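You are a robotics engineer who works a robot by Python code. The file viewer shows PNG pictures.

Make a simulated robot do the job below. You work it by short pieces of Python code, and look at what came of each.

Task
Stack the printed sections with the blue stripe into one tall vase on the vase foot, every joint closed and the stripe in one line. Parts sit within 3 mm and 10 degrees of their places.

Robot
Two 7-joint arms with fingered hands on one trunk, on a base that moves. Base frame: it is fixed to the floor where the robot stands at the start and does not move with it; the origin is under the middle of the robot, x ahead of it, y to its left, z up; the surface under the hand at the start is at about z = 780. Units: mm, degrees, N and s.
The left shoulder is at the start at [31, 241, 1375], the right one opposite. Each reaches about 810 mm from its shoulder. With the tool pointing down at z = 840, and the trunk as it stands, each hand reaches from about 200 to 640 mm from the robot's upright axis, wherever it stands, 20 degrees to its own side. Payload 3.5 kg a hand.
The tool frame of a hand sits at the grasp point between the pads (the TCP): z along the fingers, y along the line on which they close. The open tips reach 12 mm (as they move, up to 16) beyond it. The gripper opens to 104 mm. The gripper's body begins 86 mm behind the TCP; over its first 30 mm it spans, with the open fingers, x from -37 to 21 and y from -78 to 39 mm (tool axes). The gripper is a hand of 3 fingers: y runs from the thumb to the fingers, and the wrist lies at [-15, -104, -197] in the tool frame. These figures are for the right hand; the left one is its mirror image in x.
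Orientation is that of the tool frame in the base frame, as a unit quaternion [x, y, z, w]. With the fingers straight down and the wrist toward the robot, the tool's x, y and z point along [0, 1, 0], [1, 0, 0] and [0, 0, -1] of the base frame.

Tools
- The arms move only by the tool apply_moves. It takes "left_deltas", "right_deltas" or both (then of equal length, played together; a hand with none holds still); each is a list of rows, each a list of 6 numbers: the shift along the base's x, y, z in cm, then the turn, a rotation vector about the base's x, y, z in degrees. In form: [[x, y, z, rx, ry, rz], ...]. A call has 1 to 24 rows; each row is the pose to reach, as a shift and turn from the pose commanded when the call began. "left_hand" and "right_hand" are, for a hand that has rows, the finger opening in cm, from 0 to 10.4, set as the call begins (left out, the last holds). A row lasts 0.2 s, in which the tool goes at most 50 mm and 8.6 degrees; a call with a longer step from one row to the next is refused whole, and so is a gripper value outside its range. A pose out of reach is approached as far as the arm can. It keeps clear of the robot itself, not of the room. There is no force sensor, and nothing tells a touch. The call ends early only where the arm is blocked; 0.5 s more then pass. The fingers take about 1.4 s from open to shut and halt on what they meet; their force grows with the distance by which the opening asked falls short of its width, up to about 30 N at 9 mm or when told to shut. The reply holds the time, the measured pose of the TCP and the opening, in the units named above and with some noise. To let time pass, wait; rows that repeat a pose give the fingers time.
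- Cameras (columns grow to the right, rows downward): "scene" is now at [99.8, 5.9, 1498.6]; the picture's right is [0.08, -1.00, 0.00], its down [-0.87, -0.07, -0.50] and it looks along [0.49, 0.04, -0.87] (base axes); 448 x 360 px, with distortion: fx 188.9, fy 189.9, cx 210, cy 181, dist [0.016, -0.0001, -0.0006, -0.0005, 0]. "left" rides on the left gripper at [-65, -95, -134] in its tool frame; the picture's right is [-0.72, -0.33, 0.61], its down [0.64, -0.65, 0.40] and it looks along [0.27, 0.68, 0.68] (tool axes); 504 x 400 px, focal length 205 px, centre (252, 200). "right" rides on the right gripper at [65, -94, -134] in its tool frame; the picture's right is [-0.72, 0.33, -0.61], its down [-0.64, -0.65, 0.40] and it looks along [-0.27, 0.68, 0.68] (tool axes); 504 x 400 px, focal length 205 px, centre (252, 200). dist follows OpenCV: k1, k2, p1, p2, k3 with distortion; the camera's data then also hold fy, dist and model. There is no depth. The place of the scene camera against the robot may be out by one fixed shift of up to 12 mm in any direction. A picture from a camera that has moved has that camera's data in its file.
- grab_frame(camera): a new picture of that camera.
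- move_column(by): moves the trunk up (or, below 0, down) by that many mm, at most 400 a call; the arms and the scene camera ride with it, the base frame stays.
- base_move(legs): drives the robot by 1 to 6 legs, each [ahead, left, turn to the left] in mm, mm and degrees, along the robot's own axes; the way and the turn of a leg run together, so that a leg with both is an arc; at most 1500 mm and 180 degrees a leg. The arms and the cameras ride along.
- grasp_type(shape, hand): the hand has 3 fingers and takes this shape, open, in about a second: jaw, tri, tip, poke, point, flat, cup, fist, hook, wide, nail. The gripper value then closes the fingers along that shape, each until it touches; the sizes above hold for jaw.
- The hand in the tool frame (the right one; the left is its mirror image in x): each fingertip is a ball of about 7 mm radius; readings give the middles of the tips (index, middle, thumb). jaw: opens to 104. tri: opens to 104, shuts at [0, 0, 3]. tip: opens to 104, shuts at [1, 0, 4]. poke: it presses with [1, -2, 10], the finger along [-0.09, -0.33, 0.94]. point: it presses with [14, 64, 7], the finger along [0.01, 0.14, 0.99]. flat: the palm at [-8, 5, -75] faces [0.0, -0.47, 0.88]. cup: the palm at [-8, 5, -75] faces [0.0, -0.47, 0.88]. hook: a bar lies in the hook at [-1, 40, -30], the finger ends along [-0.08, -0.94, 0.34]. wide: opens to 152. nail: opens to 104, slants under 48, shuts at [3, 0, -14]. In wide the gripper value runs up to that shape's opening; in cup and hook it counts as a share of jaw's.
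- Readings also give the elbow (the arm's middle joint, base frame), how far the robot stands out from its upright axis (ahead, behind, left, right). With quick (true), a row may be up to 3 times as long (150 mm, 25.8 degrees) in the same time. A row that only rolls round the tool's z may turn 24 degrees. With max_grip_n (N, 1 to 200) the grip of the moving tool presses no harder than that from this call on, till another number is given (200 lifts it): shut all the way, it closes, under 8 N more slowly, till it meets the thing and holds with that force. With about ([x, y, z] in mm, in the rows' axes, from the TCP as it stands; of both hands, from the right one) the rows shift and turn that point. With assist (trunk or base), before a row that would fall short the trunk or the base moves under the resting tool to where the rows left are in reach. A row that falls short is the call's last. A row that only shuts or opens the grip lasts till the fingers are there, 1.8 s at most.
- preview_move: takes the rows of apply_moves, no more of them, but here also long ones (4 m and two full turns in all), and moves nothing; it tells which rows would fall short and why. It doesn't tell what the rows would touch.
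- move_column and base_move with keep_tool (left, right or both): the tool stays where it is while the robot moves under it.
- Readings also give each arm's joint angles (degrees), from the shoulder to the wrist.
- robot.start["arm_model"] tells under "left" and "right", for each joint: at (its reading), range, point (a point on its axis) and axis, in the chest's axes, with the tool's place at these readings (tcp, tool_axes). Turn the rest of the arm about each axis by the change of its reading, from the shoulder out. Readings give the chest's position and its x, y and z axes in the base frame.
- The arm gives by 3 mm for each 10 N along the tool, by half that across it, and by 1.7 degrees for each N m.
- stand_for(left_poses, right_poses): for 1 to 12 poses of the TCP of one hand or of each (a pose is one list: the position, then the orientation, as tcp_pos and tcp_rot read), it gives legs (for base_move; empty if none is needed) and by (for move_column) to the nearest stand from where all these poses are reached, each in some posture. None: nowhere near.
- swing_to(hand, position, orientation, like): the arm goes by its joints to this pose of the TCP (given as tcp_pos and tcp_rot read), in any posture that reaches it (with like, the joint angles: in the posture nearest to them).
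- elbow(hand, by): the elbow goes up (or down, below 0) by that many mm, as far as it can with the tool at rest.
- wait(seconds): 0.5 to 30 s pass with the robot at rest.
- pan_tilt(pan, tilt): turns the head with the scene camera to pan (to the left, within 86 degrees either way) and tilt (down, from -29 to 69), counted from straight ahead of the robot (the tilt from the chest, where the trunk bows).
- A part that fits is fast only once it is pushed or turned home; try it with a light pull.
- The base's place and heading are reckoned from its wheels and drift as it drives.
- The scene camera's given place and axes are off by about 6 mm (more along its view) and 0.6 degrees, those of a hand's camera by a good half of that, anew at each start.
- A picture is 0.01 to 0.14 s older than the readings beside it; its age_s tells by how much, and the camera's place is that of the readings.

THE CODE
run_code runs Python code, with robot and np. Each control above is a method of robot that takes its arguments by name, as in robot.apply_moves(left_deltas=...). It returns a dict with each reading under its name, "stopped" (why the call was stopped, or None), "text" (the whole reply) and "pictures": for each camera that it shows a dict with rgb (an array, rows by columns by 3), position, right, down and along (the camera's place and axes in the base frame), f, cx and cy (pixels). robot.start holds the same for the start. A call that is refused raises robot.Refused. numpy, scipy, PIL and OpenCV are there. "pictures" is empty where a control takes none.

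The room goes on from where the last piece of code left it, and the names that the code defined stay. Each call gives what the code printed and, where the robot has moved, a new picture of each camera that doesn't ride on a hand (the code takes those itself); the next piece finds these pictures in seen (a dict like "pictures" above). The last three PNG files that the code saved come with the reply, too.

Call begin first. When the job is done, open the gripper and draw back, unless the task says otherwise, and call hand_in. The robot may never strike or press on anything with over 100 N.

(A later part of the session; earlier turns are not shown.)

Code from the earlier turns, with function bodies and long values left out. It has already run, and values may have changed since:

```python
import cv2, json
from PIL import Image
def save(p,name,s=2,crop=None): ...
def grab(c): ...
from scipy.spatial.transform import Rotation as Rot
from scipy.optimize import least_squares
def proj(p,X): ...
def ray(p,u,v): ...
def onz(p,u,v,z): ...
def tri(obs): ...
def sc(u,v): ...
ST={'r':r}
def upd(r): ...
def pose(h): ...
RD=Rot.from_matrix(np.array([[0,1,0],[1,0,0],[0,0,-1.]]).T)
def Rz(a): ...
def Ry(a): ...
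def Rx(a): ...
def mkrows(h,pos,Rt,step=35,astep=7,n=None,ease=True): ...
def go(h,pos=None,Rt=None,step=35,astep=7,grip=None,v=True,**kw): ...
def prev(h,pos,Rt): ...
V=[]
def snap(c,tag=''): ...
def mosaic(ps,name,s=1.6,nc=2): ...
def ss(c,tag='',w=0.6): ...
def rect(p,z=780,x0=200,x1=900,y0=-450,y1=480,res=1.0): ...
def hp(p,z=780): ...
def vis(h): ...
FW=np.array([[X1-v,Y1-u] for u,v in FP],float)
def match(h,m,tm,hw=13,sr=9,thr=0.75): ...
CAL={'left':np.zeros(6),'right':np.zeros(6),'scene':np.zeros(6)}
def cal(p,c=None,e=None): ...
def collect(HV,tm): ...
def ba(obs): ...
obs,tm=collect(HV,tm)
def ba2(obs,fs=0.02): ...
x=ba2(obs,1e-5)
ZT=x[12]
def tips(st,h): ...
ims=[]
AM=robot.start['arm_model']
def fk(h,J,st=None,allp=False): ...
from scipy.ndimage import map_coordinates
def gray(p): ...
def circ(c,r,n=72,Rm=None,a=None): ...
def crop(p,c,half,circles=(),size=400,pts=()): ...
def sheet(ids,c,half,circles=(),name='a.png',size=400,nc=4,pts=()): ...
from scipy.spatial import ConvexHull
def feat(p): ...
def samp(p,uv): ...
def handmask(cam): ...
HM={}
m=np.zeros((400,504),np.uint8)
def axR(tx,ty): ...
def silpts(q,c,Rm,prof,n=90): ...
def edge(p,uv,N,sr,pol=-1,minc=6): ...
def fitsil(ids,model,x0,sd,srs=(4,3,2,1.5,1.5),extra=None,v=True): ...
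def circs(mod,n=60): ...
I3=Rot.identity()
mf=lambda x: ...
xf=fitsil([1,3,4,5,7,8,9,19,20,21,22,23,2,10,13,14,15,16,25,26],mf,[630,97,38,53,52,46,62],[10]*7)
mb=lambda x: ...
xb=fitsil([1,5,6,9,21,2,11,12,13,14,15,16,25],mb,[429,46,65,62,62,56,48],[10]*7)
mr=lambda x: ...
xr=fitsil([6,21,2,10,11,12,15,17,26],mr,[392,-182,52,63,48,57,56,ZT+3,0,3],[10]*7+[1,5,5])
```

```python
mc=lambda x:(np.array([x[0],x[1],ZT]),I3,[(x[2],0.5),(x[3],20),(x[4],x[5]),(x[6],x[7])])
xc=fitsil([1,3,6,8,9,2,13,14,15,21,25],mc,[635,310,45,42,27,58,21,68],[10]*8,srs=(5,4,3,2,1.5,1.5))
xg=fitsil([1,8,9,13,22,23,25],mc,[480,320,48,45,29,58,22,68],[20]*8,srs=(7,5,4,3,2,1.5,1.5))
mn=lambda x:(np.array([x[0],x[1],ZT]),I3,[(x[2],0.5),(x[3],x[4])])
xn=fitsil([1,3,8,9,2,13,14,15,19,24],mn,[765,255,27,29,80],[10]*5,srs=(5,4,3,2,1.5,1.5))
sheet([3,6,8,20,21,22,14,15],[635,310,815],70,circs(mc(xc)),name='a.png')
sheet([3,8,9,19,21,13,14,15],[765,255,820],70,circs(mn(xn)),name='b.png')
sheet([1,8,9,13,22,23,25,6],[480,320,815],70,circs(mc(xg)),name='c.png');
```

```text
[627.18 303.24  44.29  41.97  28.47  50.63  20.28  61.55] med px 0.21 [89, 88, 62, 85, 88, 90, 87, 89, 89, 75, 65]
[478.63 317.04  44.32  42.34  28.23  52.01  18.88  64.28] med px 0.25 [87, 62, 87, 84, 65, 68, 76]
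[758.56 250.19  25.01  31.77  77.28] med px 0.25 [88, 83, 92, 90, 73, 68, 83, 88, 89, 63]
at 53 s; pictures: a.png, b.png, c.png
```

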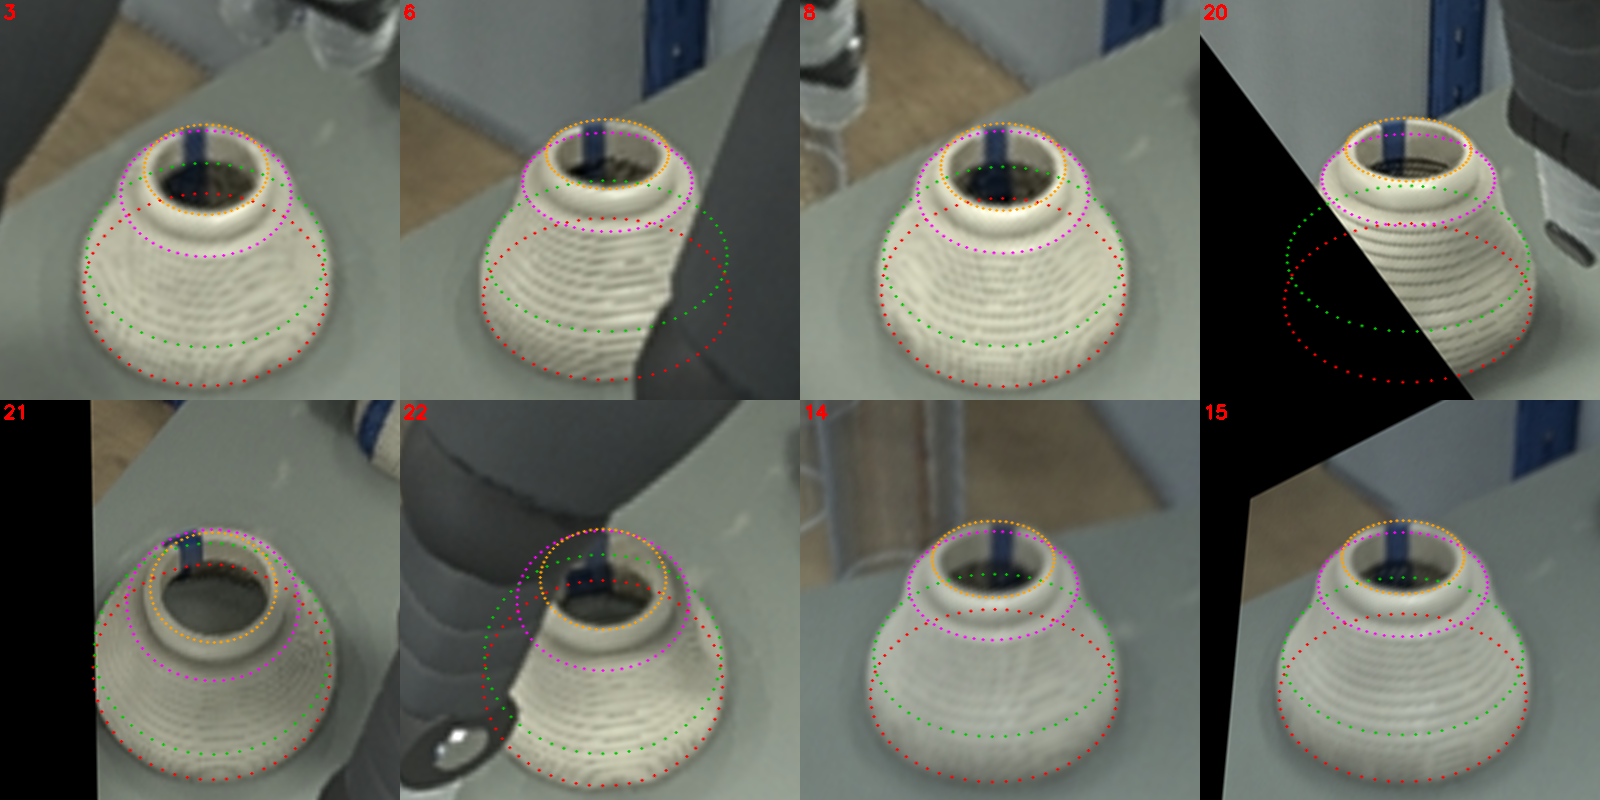

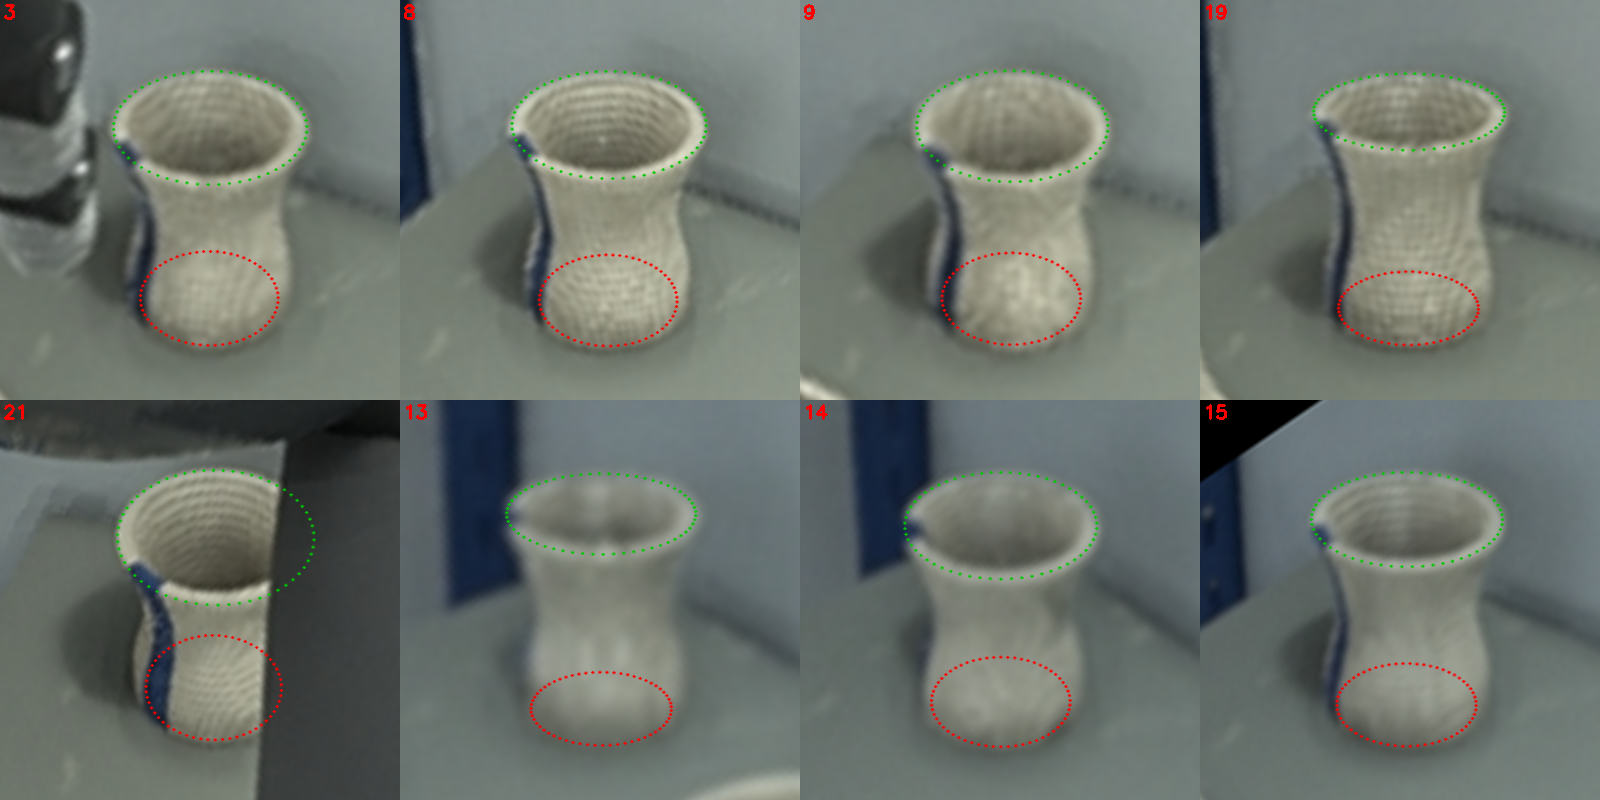

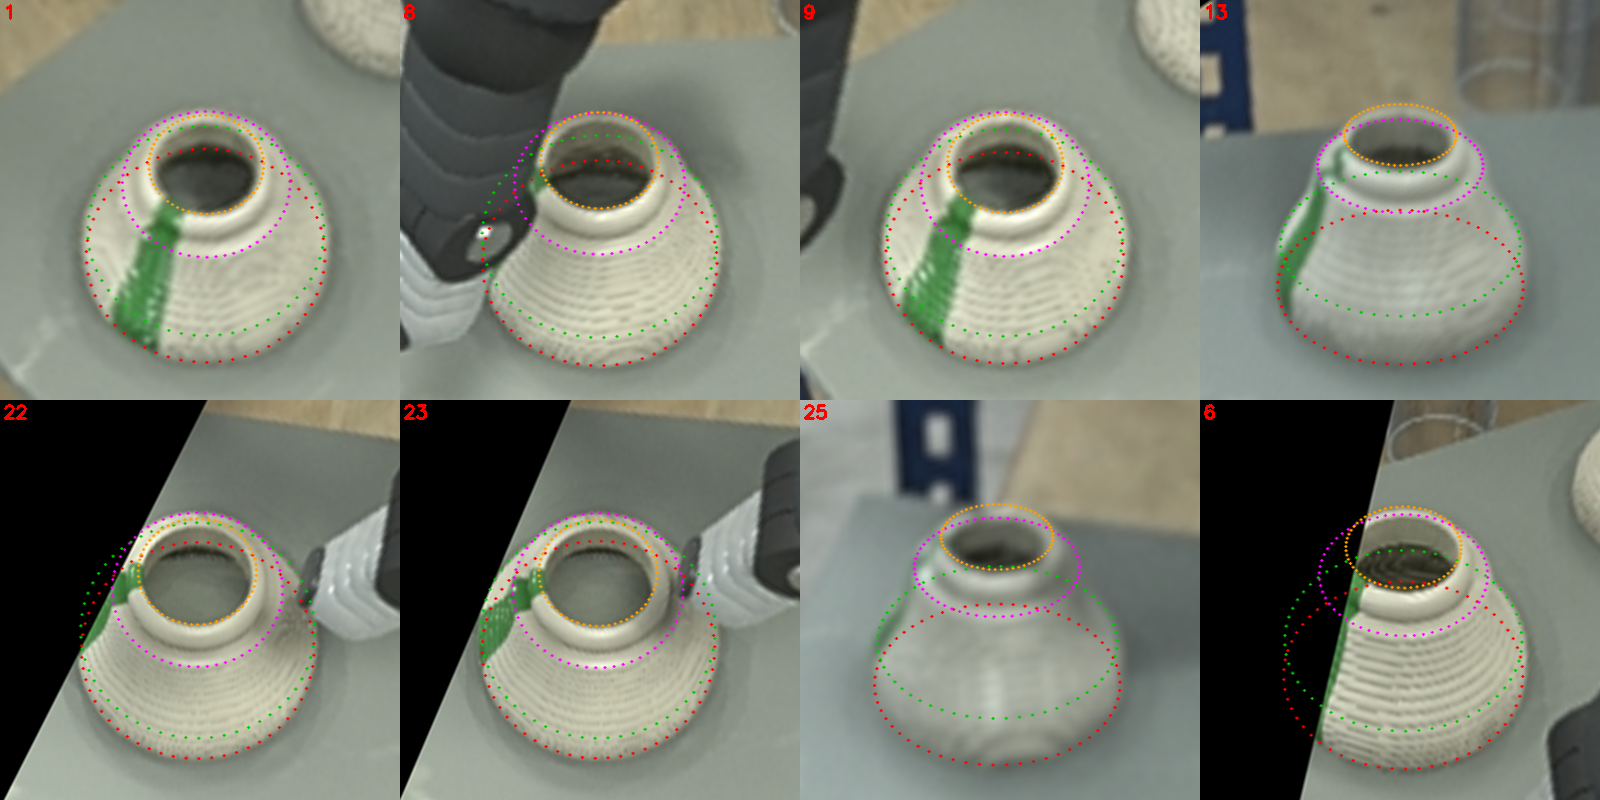

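```python
def blue(C):return (C[...,2]-C[...,0])/(C.sum(-1)/3+20)
def stripe(i,c,Rm,r,z,side='any',thr=0.3):
    p=V[i];q=cal(p);a=np.radians(np.arange(0,360,0.5))
    X=Rm.apply(circ([0,0,z],r,a=a))+c;uv=proj(q,X);b=blue(samp(p,uv))
    H_,W_=p['rgb'].shape[:2]
    b[(uv[:,0]<0)|(uv[:,1]<0)|(uv[:,0]>W_-1)|(uv[:,1]>H_-1)]=0
    n=Rm.apply(circ([0,0,0],1,a=a));f=np.sum(n*(q['position']-X),1)
    if side=='out':b[f<0]=0
    if side=='in':b[f>0]=0
    if b.max()<thr:return None
    k=b.argmax();b=np.roll(b,360-k);t=b.max()*0.45;lo=hi=360
    while b[lo]>t and lo>0:lo-=1
    while b[hi]>t and hi<719:hi+=1
    return round((k+(lo+hi)/2-360)/2%360,1),(hi-lo-1)/2
print('F',[stripe(i,mf(xf)[0],I3,50.5,42,'out') for i in (3,7,8,19,20,21,15,16)])
print('A',[stripe(i,mr(xr)[0],I3,55,63) for i in (6,21,10,11,15,17,26)])
print('B',[stripe(i,mb(xb)[0],I3,60.5,69) for i in (5,6,21,11,13,15,16,25)])
print('C',[stripe(i,mc(xc)[0],I3,17.5,56,'in',.15) for i in (3,6,8,20,21,14,15)])
print('N',[stripe(i,mn(xn)[0],I3,29,77,'any',.1) for i in (3,8,9,19,21,14,15)],[stripe(i,mn(xn)[0],I3,28,10,'out',.1) for i in (3,8,9,19,21)])
print(prev('left',[520,130,1080],pose('left')[1]))
print(prev('left',[520,130,1080],Rz(-20)*pose('left')[1]))
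print(prev('left',[500,130,1060],Rz(-40)*pose('left')[1]))
save(V[25],'a.png',3);save(V[8],'b.png',3)
```

```text
F [(np.float64(163.2), 24.0), (np.float64(163.2), 24.0), (np.float64(163.2), 25.0), (np.float64(163.2), 24.0), (np.float64(163.2), 25.0), (np.float64(162.0), 21.5), (np.float64(163.8), 22.0), (np.float64(164.8), 21.0)]
A [(np.float64(224.5), 22.5), (np.float64(222.8), 24.0), (np.float64(221.8), 24.0), (np.float64(222.2), 26.0), (np.float64(222.8), 26.0), (np.float64(221.8), 25.0), (np.float64(222.5), 24.5)]
B [(np.float64(113.5), 25.5), (np.float64(113.5), 26.5), (np.float64(113.8), 26.0), (np.float64(113.8), 24.0), (np.float64(114.0), 24.5), (np.float64(113.8), 26.0), (np.float64(113.8), 25.0), (np.float64(113.8), 25.0)]
C [(np.float64(43.0), 18.5), (np.float64(42.8), 19.0), (np.float64(44.2), 18.0), (np.float64(42.8), 22.0), (np.float64(41.5), 21.5), (np.float64(44.2), 20.0), (np.float64(43.0), 22.5)]
N [(np.float64(132.2), 15.0), (np.float64(132.2), 16.0), (np.float64(133.2), 14.0), None, (np.float64(130.8), 22.0), (np.float64(133.0), 19.5), (np.float64(131.5), 20.5)] [(np.float64(122.5), 30.5), (np.float64(124.0), 27.5), (np.float64(124.2), 27.0), (np.float64(123.8), 29.0), (np.float64(129.2), 22.0)]
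left hand would fall short: row 1, 2, 3, 4, 5, 6 (row 1: joint 5, 7 at its end (1 is at the shoulder); short by 14.0 mm and 1.0 degrees; another posture of the arm reaches the last pose; with assist the robot looks for a place from which the rows are in reach)
left fingertips at the last pose, as now bent (base frame): [[577.0, 110.0, 1070.0], [582.0, 126.0, 1069.0], [465.0, 142.0, 1080.0]]
every row is in reach
left fingertips at the last pose, as now bent (base frame): [[567.0, 92.0, 1070.0], [577.0, 106.0, 1069.0], [473.0, 160.0, 1080.0]]
every row is in reach
left fingertips at the last pose, as now bent (base frame): [[532.0, 79.0, 1050.0], [546.0, 89.0, 1049.0], [466.0, 175.0, 1060.0]]
at 53 s; pictures: scene, a.png, b.png
```

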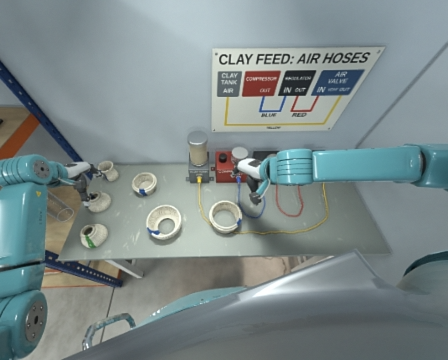

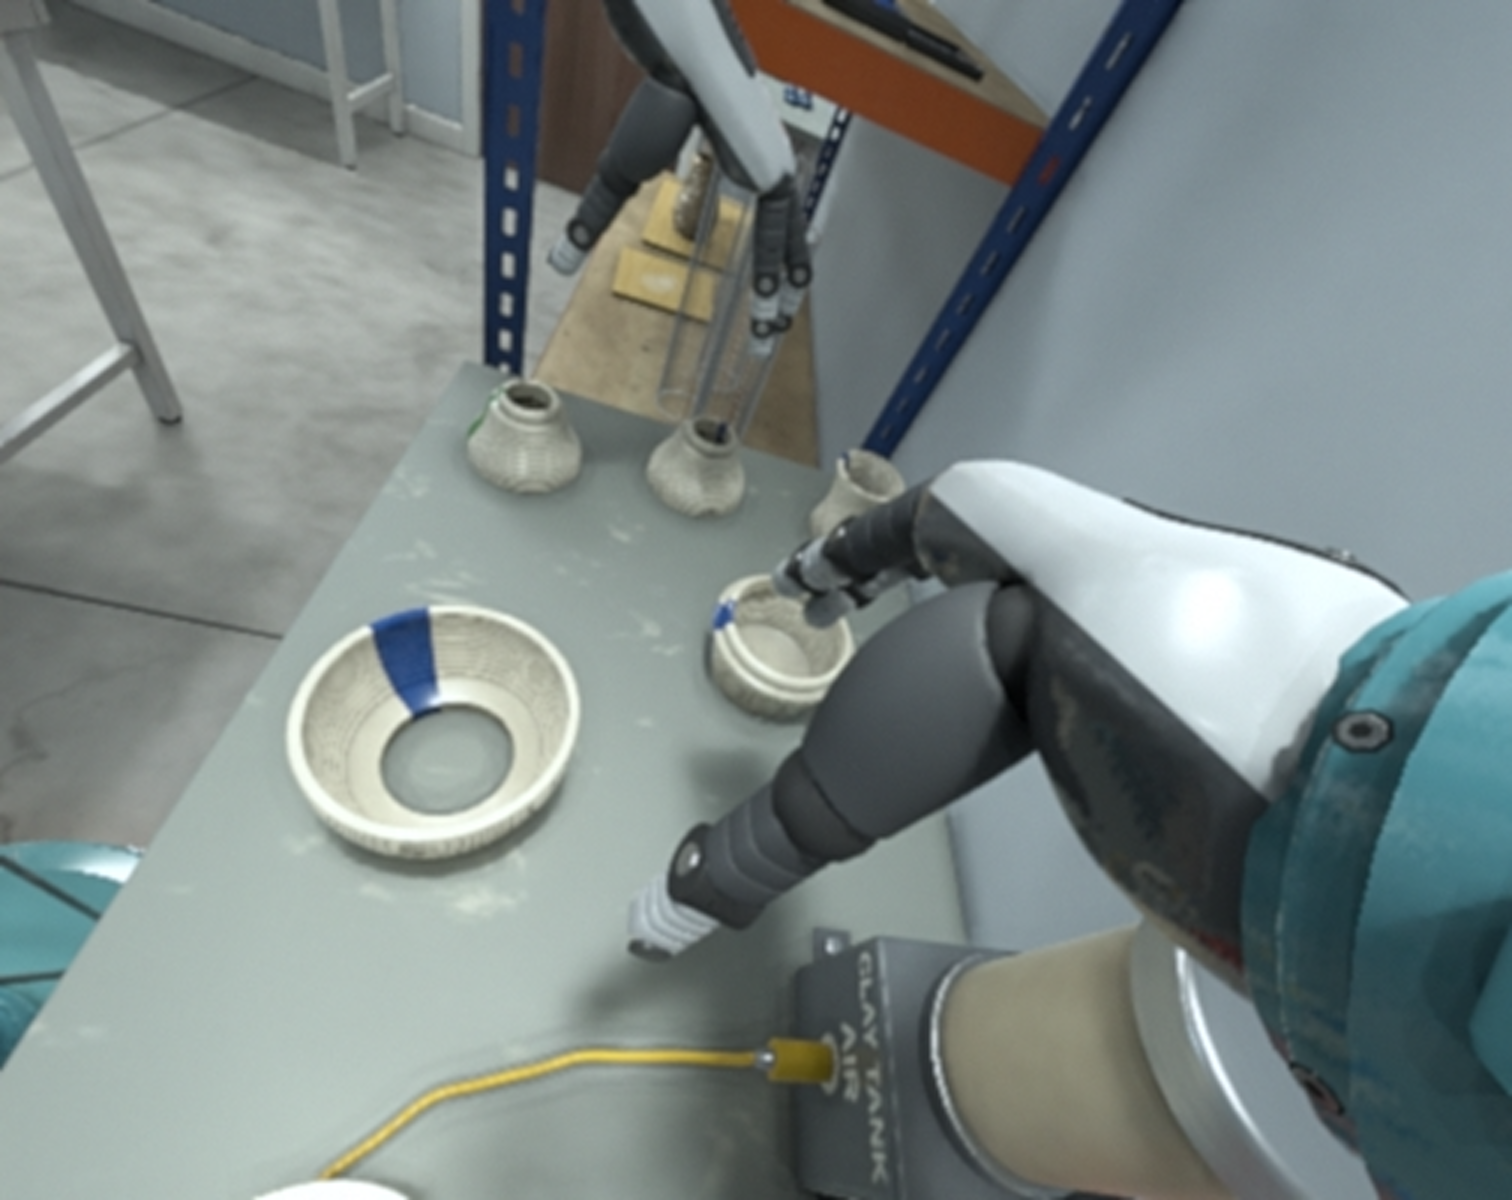

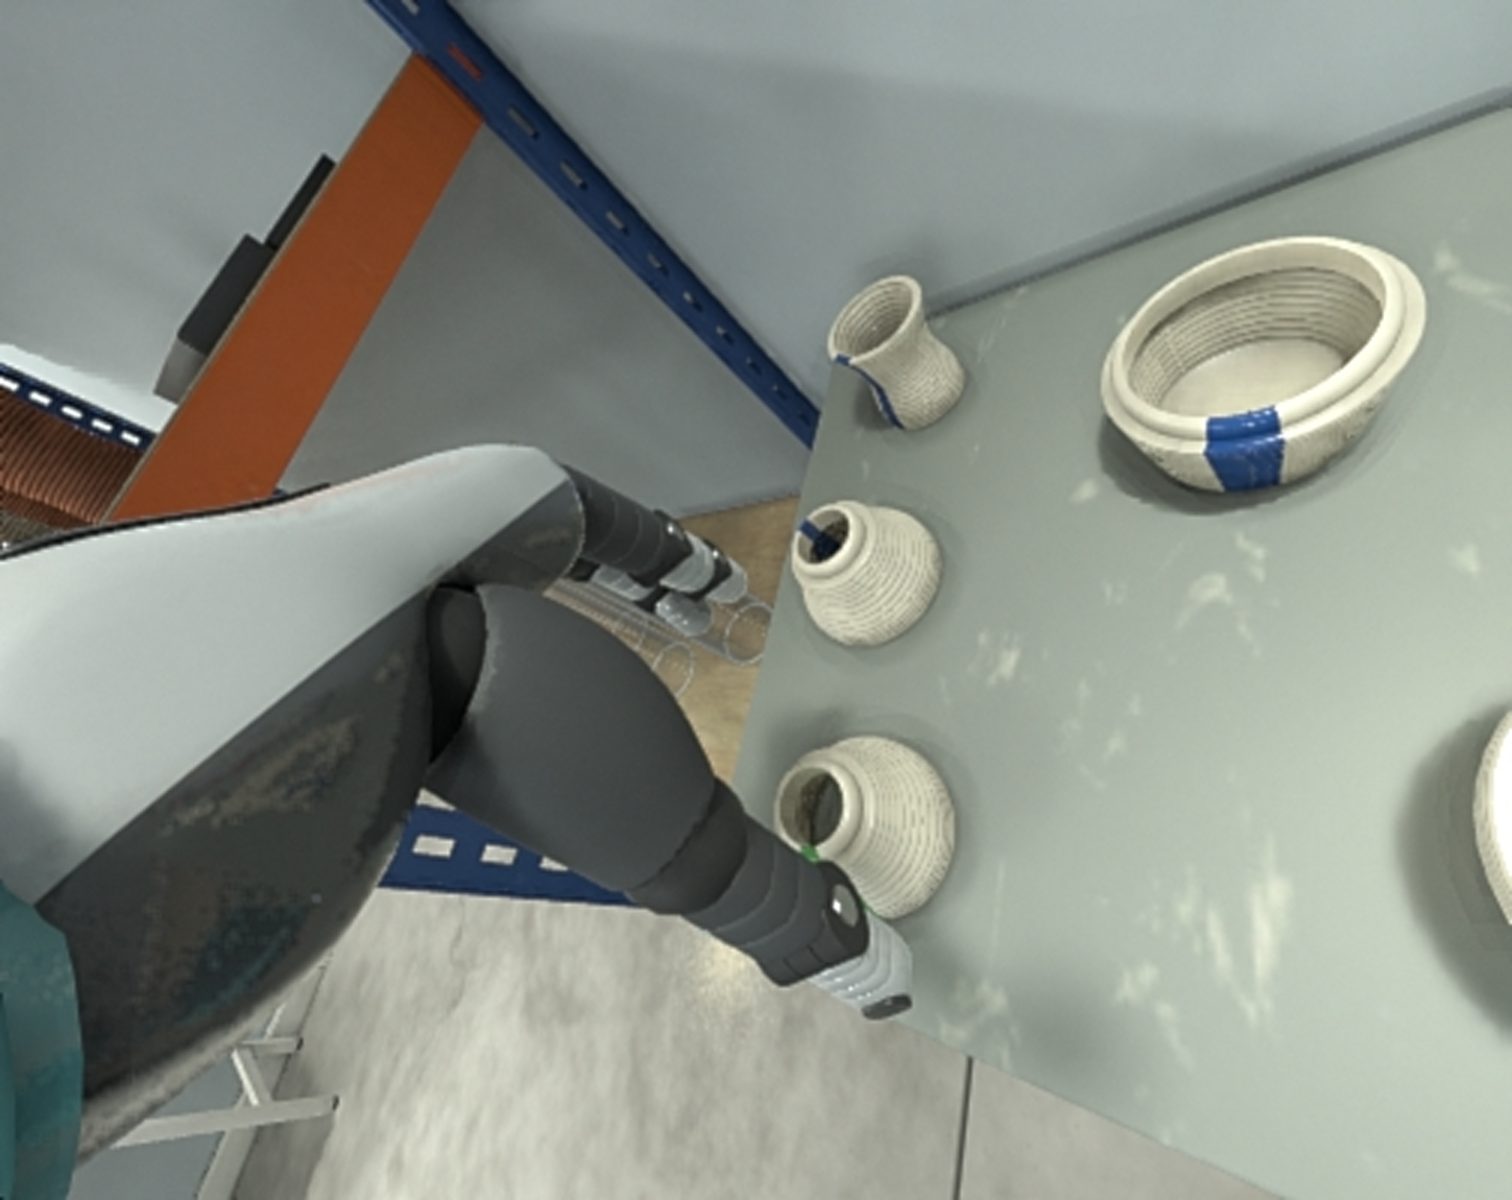

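```python
def plan2(o):
    A=[];b=[]
    for i,u,v in o:
        q=cal(V[i]);d=ray(q,u,v)[:2];n=np.array([-d[1],d[0]])/np.linalg.norm(d);A.append(n);b.append(n@q['position'][:2])
    return np.linalg.lstsq(np.array(A),np.array(b),rcond=None)[0]
print('post',plan2([(25,510/3,300/3),(8,430/3,845/3),(3,304/2.5,972/2.5)]))
print('beam corner',tri([(cal(V[25]),1010/3,186/3),(cal(V[8]),483/3,122/3)]))
print('table corner',onz(cal(V[25]),466/3,361/3,ZT),onz(cal(V[3]),635/2.5,944/2.5,ZT),onz(cal(V[3]),1250/2.5,920/2.5,ZT),onz(cal(V[25]),2/3,1070/3,ZT))
print('wall',onz(cal(V[8]),1000/3,290/3,ZT),onz(cal(V[8]),1500/3,100/3,ZT))
print('tank top',tri([(cal(V[10]),712/2.5,248/2.5),(cal(V[11]),884/2.5,290/2.5),(cal(V[16]),(1317-806)/1.6,(775-640)/1.6)]))
def ik(h,pos,Rt,J0,st=None,w=0.02):
    lo,hi=np.array(AM[h]['range']).T
    J0=np.clip(J0,lo+1,hi-1)
    def res(J):
        p,Rr=fk(h,J,st)
        return np.r_[p-pos,(Rr*Rt.inv()).as_rotvec(degrees=True)*4,(J-J0)*w]
    s=least_squares(res,J0,bounds=(lo,hi))
    return s.x,np.linalg.norm(s.fun[:6])
go('left',[490,130,1060],Rz(-30)*pose('left')[1])
Jl=np.array(ST['r']['left_joint angles'])
Jt,e=ik('left',[450,150,1080],Rz(-15)*RD,[20,20,-25,115,15,-85,20]);print(Jt,e)
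for s in np.linspace(0,1,9):
    p,Rr,pts=fk('left',Jl+(Jt-Jl)*s,allp=True);print(p,pts[3],pts[5])
```

```text
post [469.1 519. ]
beam corner (array([ 844.3,  393.9, 1054. ]), [array([-0.3,  0.7]), array([-0.8, -0.6])])
table corner [431.7 438.7 780.6] [429.3 440.3 780.6] [341.5 151.  780.6] [283.6 -60.9 780.6]
wall [817.9 186.  780.6] [759.3 -30.1 780.6]
tank top (array([ 650.8, -151.1, 1010.3]), [array([-0. ,  0.4]), array([ 0.7, -0.5]), array([-0.5,  0.2])])
left at [ 493.   127.3 1057.1] err [ 3.  -2.7 -2.9] ang 0.6 w 103.9 J [  32.9   12.1  -19.9   98.1 -146.5   91.1  165.4] elb [ 208.6  292.9 1132.8]
["left joints allow a turn about the tool's z of: [90.0, -10.0]"]
[ 24.8  19.4 -24.4 120.1  19.5 -95.   19.7] 0.0018394942723627486
[ 492.9  126.9 1056.9] [ 207.4  294.1 1133.7] [ 437.6  198.8 1261.3]
[ 514.6   42.4 1128.3] [ 202.6  298.6 1131.3] [ 428.   198.1 1263.6]
[ 522.     2.1 1232.2] [ 197.8  303.  1129. ] [ 418.1  197.3 1265.7]
[ 534.    21.8 1328.1] [ 192.9  307.4 1127. ] [ 407.9  196.4 1267.8]
[ 561.2   82.9 1372.4] [ 188.   311.9 1125. ] [ 397.5  195.5 1269.8]
[ 592.4  144.5 1344.1] [ 183.   316.3 1123.2] [ 386.7  194.5 1271.7]
[ 597.9  172.8 1257.4] [ 177.9  320.7 1121.6] [ 375.7  193.5 1273.6]
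[ 550.7  165.2 1154.4] [ 172.9  325.  1120.1] [ 364.5  192.5 1275.4]
[ 450.  150. 1080.] [ 167.8  329.4 1118.8] [ 353.   191.6 1277.2]
at 54 s; pictures: scene
```

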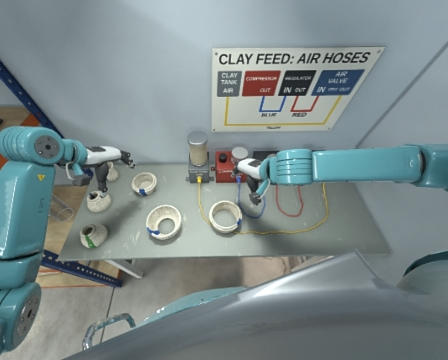

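```python
def swing(h,pos,Rt,like):
    r=upd(robot.swing_to(hand=h,position=[float(a) for a in pos],orientation=[float(a) for a in Rt.as_quat()],like=[float(a) for a in like]))
    print(h,pose(h)[0],r[h+'_joint angles'],r[h+'_elbow'],[l for l in r['text'].split('\n') if not l.startswith(('t:','left_','right_','trunk travel','robot x','stands out','chest','head'))])
try:
    swing('left',[450,150,1080],Rz(-15)*RD,Jt)
except robot.Refused as e:
    print(e)
    Jm=Jl+(Jt-Jl)*0.5;p,Rr=fk('left',Jm)
    swing('left',p,Rr,Jm);swing('left',[450,150,1080],Rz(-15)*RD,Jt)
r=upd(robot.elbow(hand='right',by=-150));print(r['text'])
```

```text
left [ 449.7  149.5 1080.1] [24.7, 19.4, -24.4, 120.3, 19.6, -95.0, 19.8] [165.6, 326.9, 1119.7] []
t: 60.8
left_tcp_pos: [449.8, 149.5, 1080.0]
left_tcp_rot: [0.793, 0.609, 0.0, 0.001]
left_gripper_width: 104.0
left_shape: jaw
left_fingertips: [[-5.4, 58.2, 2.7], [10.4, 58.8, 3.7], [0.0, -58.5, 2.9]]
left_joint angles: [24.6, 19.4, -24.4, 120.2, 19.5, -94.9, 19.8]
left_elbow: [165.9, 332.6, 1117.4]
right_tcp_pos: [382.0, -231.6, 1016.0]
right_tcp_rot: [0.643, 0.766, -0.002, -0.002]
right_gripper_width: 103.3
right_shape: jaw
right_fingertips: [[5.6, 57.9, 3.0], [-11.1, 59.7, 3.5], [0.4, -58.9, 2.3]]
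right_joint angles: [3.7, 38.9, -19.9, 129.5, 22.2, -78.6, 28.8]
right_elbow: [65.9, -423.9, 1130.3]
trunk travel left (down, up): [-469.0, 285.0]
robot x, y, heading: [-3.1, -0.8, 0.2]
stands out: [528.0, 240.0, 397.0, 496.0]
chest position: [11.1, -0.3, 1375.3]
chest axes: [[0.9995, 0.0, -0.032], [0.0, 1.0, 0.0001], [0.032, -0.0001, 0.9995]]
head pan, tilt: [-17.1, 54.9]
at 61 s; pictures: scene
```

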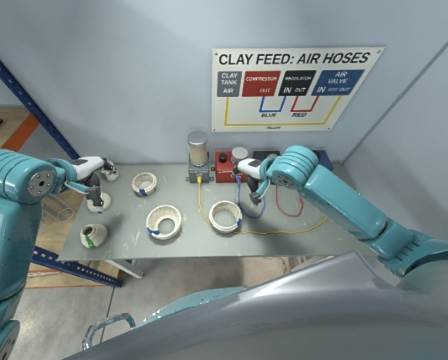

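```python
def sim(h,wps,J=None,n=6,st=None,v=True):
    J=np.array(ST['r'][h+'_joint angles']) if J is None else np.array(J,float)
    p0,R0=fk(h,J,st)
    for pos,Rt in wps:
        pos=np.array(pos,float);rv=(Rt*R0.inv()).as_rotvec();em=0;j6=999
        for s in np.arange(1,n+1)/n:
            J,e=ik(h,p0+(pos-p0)*s,Rot.from_rotvec(rv*s)*R0,J,st,w=0.05);em=max(em,e);j6=min(j6,abs(J[5]))
        p,Rr,pts=fk(h,J,st,True)
        if v:print(h,pos,'err %.1f minj6 %.0f'%(em,j6),J,'elb',pts[3],'wr',pts[5])
        p0,R0=pos,Rt
    return J
sim('left',[([430,40,1080],Rx(-90)*RD)])
sim('right',[([430,-40,1080],Rx(90)*RD)])
print(prev('left',[430,40,1080],Rx(-90)*RD));print(prev('right',[430,-40,1080],Rx(90)*RD))
r=upd(robot.grasp_type(shape='wide',hand='right'));print(r['right_gripper_width'],r['right_fingertips'])
for w in (140,128,115,100,80,152):
    r=upd(robot.apply_moves(right_deltas=[[0]*6],right_hand=w/10));print(w,r['right_gripper_width'],r['right_fingertips'])
```

```text
left [ 430.   40. 1080.] err 0.0 minj6 61 [ -0.4  -7.8   6.9  97.1  80.4 -60.9   4.5] elb [  47.8  202.9 1074.4] wr [ 325.5  237.2 1064.9]
right [ 430.  -40. 1080.] err 0.0 minj6 48 [ -0.6   4.6  -5.1  97.1  90.4 -47.6   5.8] elb [  47.  -262.3 1072.9] wr [ 325.5 -237.2 1065. ]
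every row is in reach
left fingertips at the last pose, as now bent (base frame): [[488.0, 37.0, 1086.0], [489.0, 36.0, 1069.0], [371.0, 39.0, 1080.0]]
every row is in reach
right fingertips at the last pose, as now bent (base frame): [[488.0, -35.0, 1089.0], [489.0, -34.0, 1072.0], [371.0, -36.0, 1083.0]]
150.5 [[6.5, 83.4, -14.0], [-11.2, 82.3, -12.6], [2.6, -83.2, -15.3]]
140 142.4 [[6.0, 71.1, -7.1], [-11.1, 75.2, -7.5], [0.1, -73.2, -7.2]]
128 127.9 [[6.5, 71.1, -5.1], [-11.0, 71.3, -4.7], [-0.4, -71.4, -5.1]]
115 115.8 [[6.1, 64.8, -0.3], [-10.8, 64.1, 1.2], [-0.2, -64.6, -1.6]]
100 98.0 [[6.7, 57.4, 3.2], [-11.0, 57.1, 3.0], [0.2, -56.8, 1.9]]
80 82.3 [[5.8, 47.0, 3.6], [-10.6, 46.4, 3.8], [-0.2, -47.3, 3.2]]
152 151.9 [[6.2, 82.6, -13.1], [-10.9, 82.4, -13.5], [0.6, -83.8, -15.5]]
at 69 s; pictures: scene
```

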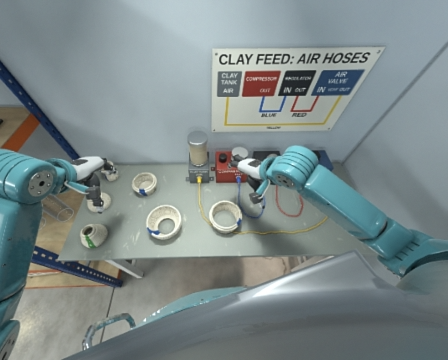

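```python
go('left',[430,190,1080],Rx(-60)*RD)
go('right',[430,-60,1050],Rx(90)*RD,grip=128)
a=ss('left');s=snap('scene')
save(a,'a.png',3);save(s,'b.png',3)
print(ST['r']['right_fingertips'])
```

```text
left at [ 431.   192.2 1082.2] err [1.  2.2 2.2] ang 0.2 w 104.0 J [  2.5  14.5  13.9 109.1  69.3 -72.6  16.1] elb [  64.4  324.1 1084.7]
["left joints allow a turn about the tool's z of: [170.0, -190.0]"]
right at [ 432.7  -59.2 1052.9] err [2.7 0.8 2.9] ang 0.2 w 127.5 J [  0.4  10.2  -8.1  90.8 101.8 -44.9  -2.8] elb [  51.9 -290.3 1076.8]
["right joints allow a turn about the tool's z of: [170.0, -80.0]"]
[[6.0, 69.4, -4.8], [-10.9, 71.7, -3.3], [-0.1, -71.8, -5.0]]
at 75 s; pictures: scene, a.png, b.png
```

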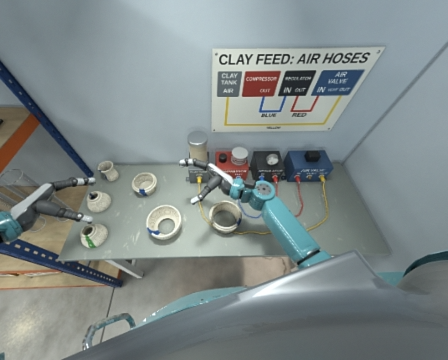

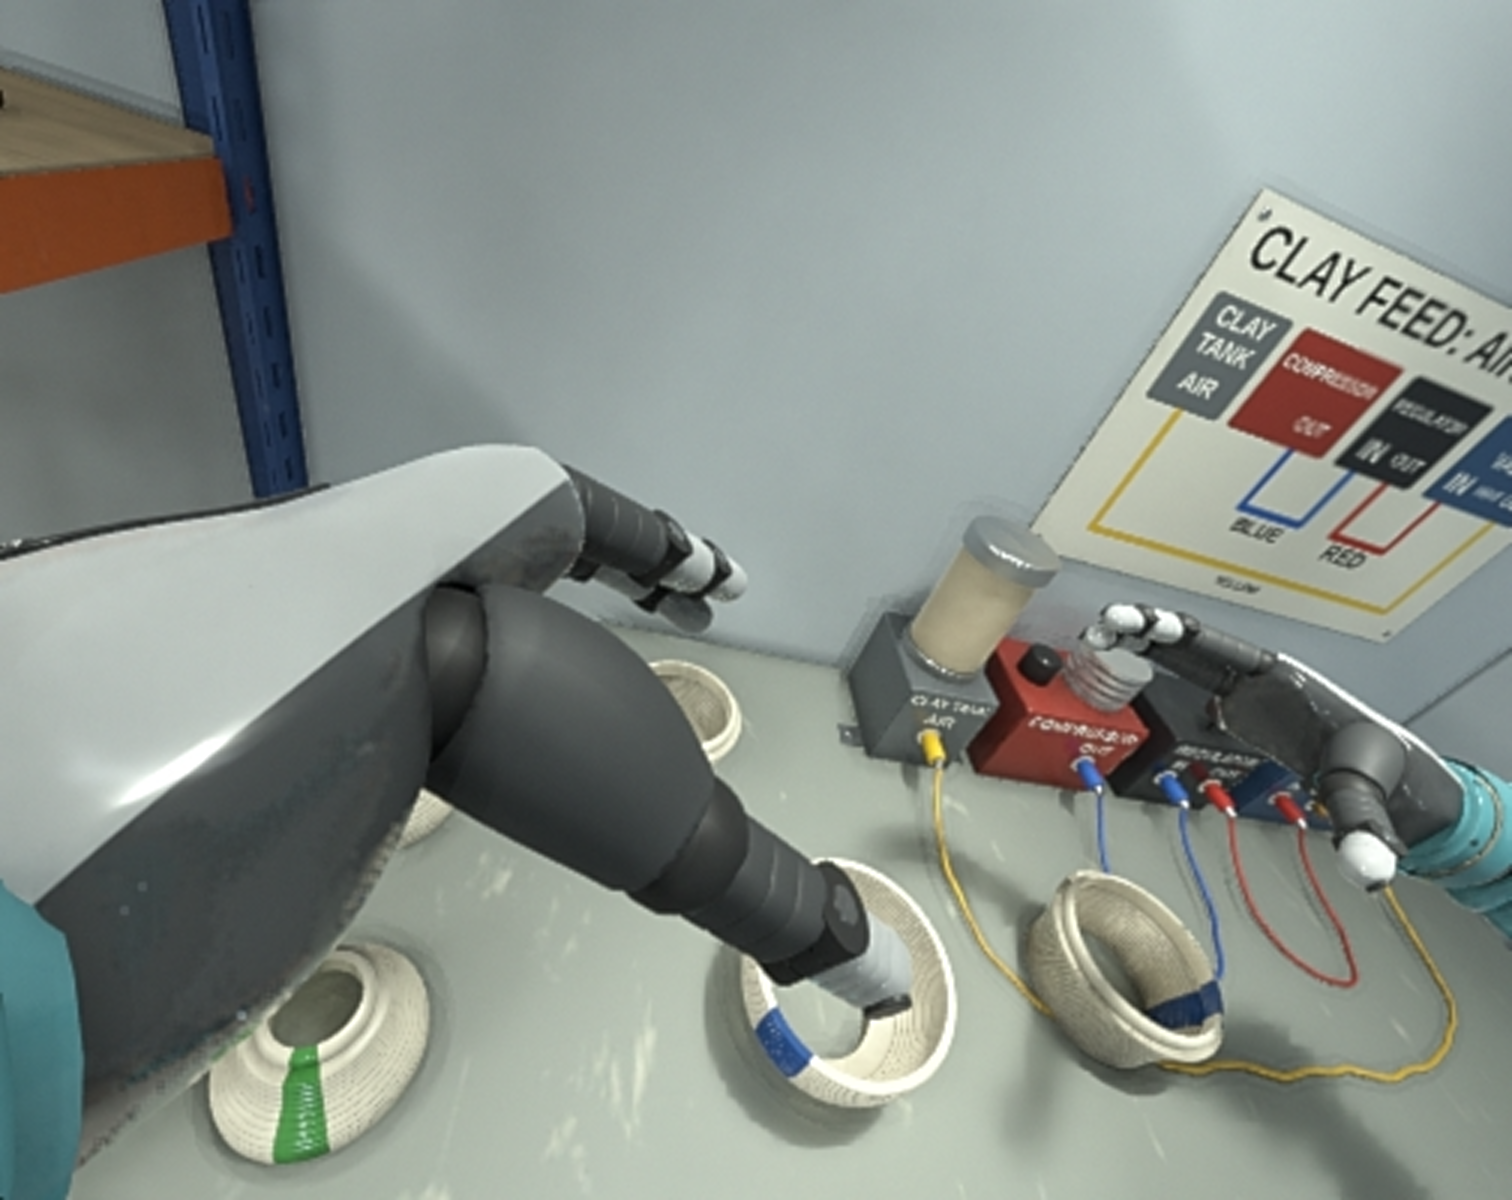

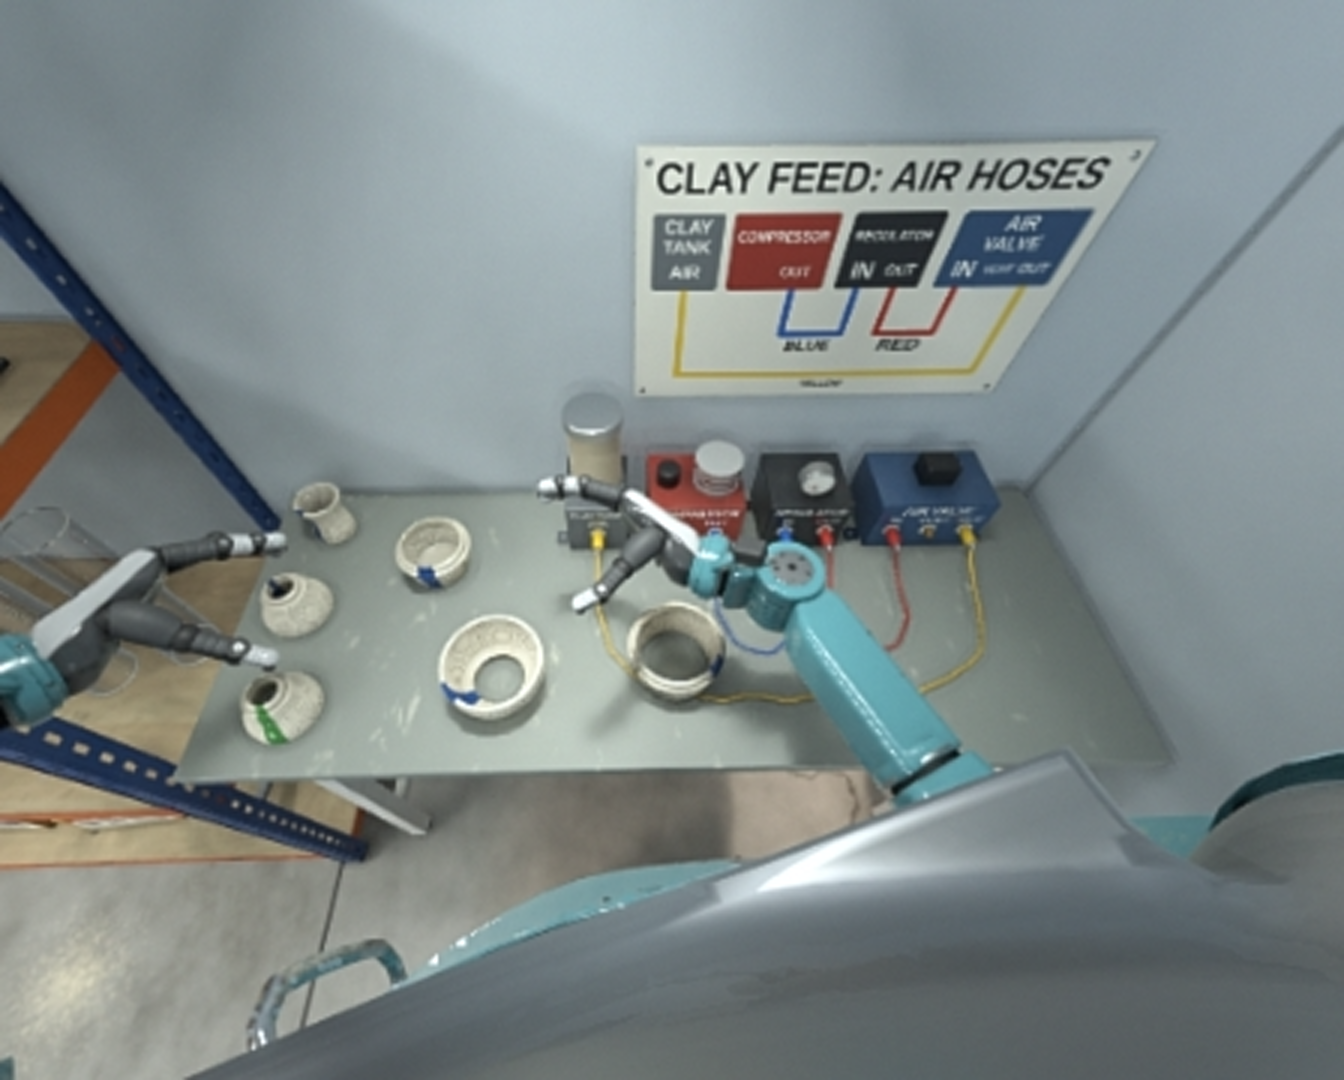

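```python
def toolview(p,h,xoff=0,res=0.25):
    st=p['st'];Rr=Rot.from_quat(st[h+'_tcp_rot']);t=np.array(st[h+'_tcp_pos'])
    ys=np.arange(-130,130,res);zs=np.arange(-160,50,res);Y,Z=np.meshgrid(ys,zs)
    W=Rr.apply(np.c_[np.full(Y.size,xoff),Y.ravel(),Z.ravel()])+t
    uv=proj(cal(p),W).reshape(Y.shape+(2,)).astype(np.float32)
    im=cv2.remap(p['rgb'],uv[...,0],uv[...,1],cv2.INTER_CUBIC)
    for y in range(-120,130,20):cv2.line(im,(int((y+130)/res),0),(int((y+130)/res),2000),(255,255,0),1);cv2.putText(im,str(y),(int((y+130)/res),15),0,.5,(255,0,0),1)
    for z in range(-160,50,20):cv2.line(im,(0,int((z+160)/res)),(2000,int((z+160)/res)),(255,255,0),1);cv2.putText(im,str(z),(0,int((z+160)/res)),0,.5,(255,0,0),1)
    for f in st[h+'_fingertips']:cv2.circle(im,(int((f[1]+130)/res),int((f[2]+160)/res)),int(7/res),(255,0,0),1)
    return im
# scene calibration through the outlines of the known parts
def calscene(p,mods,extra=[]):
    p['e']=p.get('e',np.zeros(6));x=CAL['scene']+p['e']
    for sr in (5,4,3,2,1.5,1.5):
        q=cal(p,x,np.zeros(6));O=[]
        for c,Rm,prof in mods:
            k,a,uv,N=silpts(q,c,Rm,prof);e,ok=edge(p,uv,N,sr);prof=np.array(prof)
            O.append(((Rm.apply(np.c_[prof[k,0]*np.cos(a),prof[k,0]*np.sin(a),prof[k,1]])+c)[ok],e[ok],N[ok]))
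        X,e,N=[np.concatenate(a) for a in zip(*O)]
        def res(x):
            q=cal(p,x,np.zeros(6))
            return np.concatenate([np.sum((proj(q,X)-e)*N,1)/0.4,x/[12,12,15,.6,.6,.6]]+[(proj(q,W)[0]-uv_)/0.3 for W,uv_ in extra])
        s_=least_squares(res,x,loss='cauchy');x=s_.x
    print(x,np.median(np.abs(s_.fun))*.4)
    return x
tp=tips(s['st'],'right');tl=tips(s['st'],'left')
CAL['scene']=calscene(s,[mf(xf),mb(xb),mr(xr),mc(xc),mc(xg),mn(xn)])
print(proj(cal(s),tp)*3+1,proj(cal(s),tl)*3+1)
Image.fromarray(toolview(s,'right',3)).save('a.png')
```

```text
[ 5.9  1.4 -0.7  0.4  0.4  0.2] 0.16715036660131935
[[545.8 485.3]
 [545.8 494.6]
 [580.2 601.2]] [[274.9 537.5]
 [274.5 547.9]
 [267.3 654.4]]
at 75 s; pictures: a.png
```

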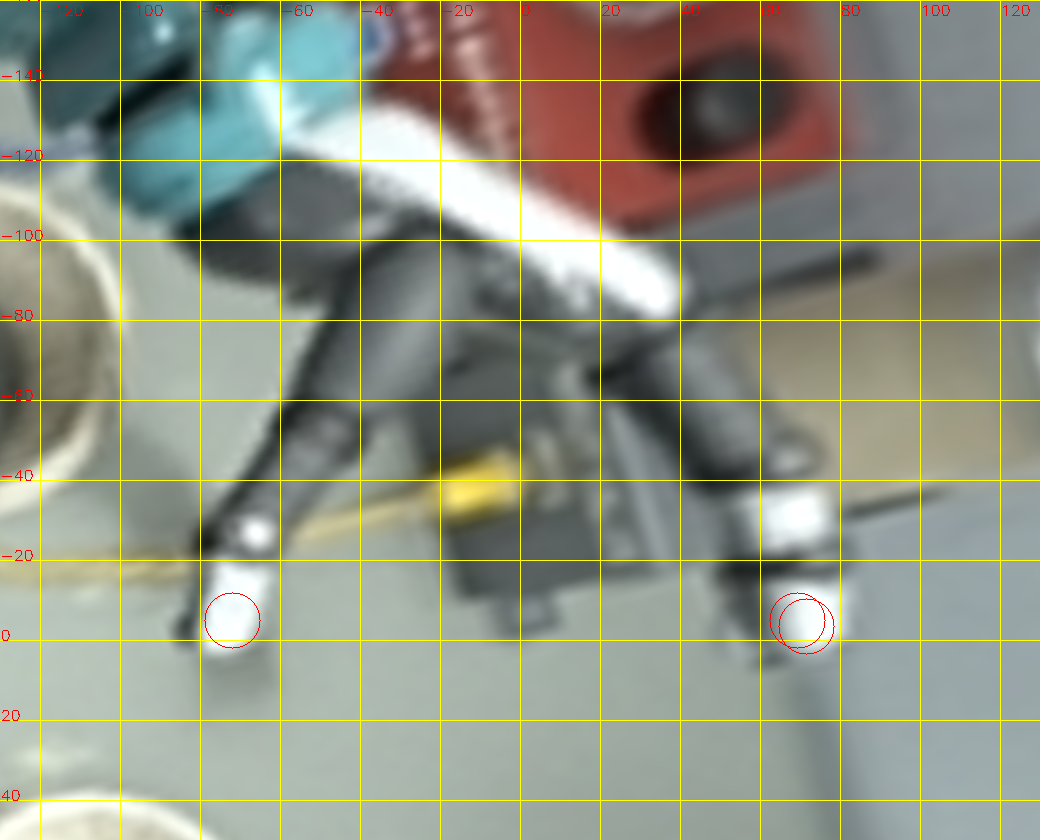

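```python
go('left',[420,230,1080],RD)
Rb=Rz(105)*Rx(0)*Ry(-35)*RD
sim('right',[([430,-100,1060],Rz(60)*Ry(-20)*RD),([400,-60,1000],Rb),([380,-60,980],Rz(125)*Ry(-15)*RD)])
print(prev('right',[430,-100,1060],Rz(60)*Ry(-20)*RD))
```

```text
left at [ 420.   227.7 1077.6] err [ 0.  -2.3 -2.4] ang 0.2 w 104.0 J [ 15.4  27.  -16.  129.4  17.1 -97.6  28.9] elb [ 120.3  369.6 1117.8]
["left joints allow a turn about the tool's z of: [230.0, -50.0]"]
right [ 430. -100. 1060.] err 0.0 minj6 48 [ 17.9  31.9 -24.7 113.   62.8 -59.  -27.7] elb [ 129.9 -389.2 1131.5] wr [ 360.2 -250.9 1209.7]
right [ 400.  -60. 1000.] err 0.0 minj6 60 [ 31.4  17.9 -28.6  67.8 100.2 -86.8 -90.8] elb [ 197.7 -319.9 1135.7] wr [ 466.  -248.  1101.8]
right [380. -60. 980.] err 0.0 minj6 88 [ 40.1  16.  -42.3  69.8  87.3 -94.4 -91. ] elb [ 231.5 -304.6 1157.8] wr [ 479.5 -175.7 1143.6]
every row is in reach
right fingertips at the last pose, as now bent (base frame): [[454.0, -41.0, 1088.0], [469.0, -48.0, 1087.0], [393.0, -159.0, 1040.0]]
at 77 s; pictures: scene
```

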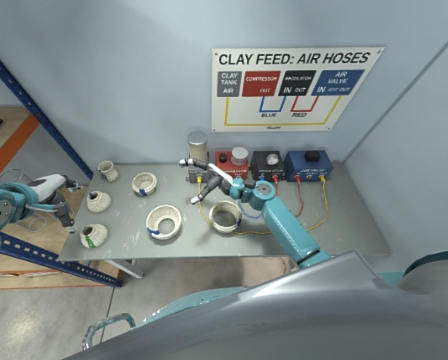

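```python
go('right',[430,-100,1060],Rz(60)*Ry(-20)*RD)
go('right',[380,-60,1010],Rz(120)*Ry(-35)*RD)
a=ss('right');save(a,'a.png',2.5)
```

```text
right at [ 426.   -99.8 1059.4] err [-4.   0.2 -0.6] ang 0.3 w 127.5 J [ 18.8  33.8 -26.6 113.9  62.9 -57.6 -25.7] elb [ 130.1 -395.9 1133.5]
["right joints allow a turn about the tool's z of: [80.0, -190.0]"]
right at [ 380.9  -58.3 1010. ] err [0.9 1.7 0. ] ang 0.3 w 127.5 J [ 39.7  16.5 -37.5  59.7 105.2 -97.  -97.1] elb [ 229.4 -308.4 1155.6]
["right joints allow a turn about the tool's z of: [240.0, -80.0]"]
at 83 s; pictures: scene, a.png
```

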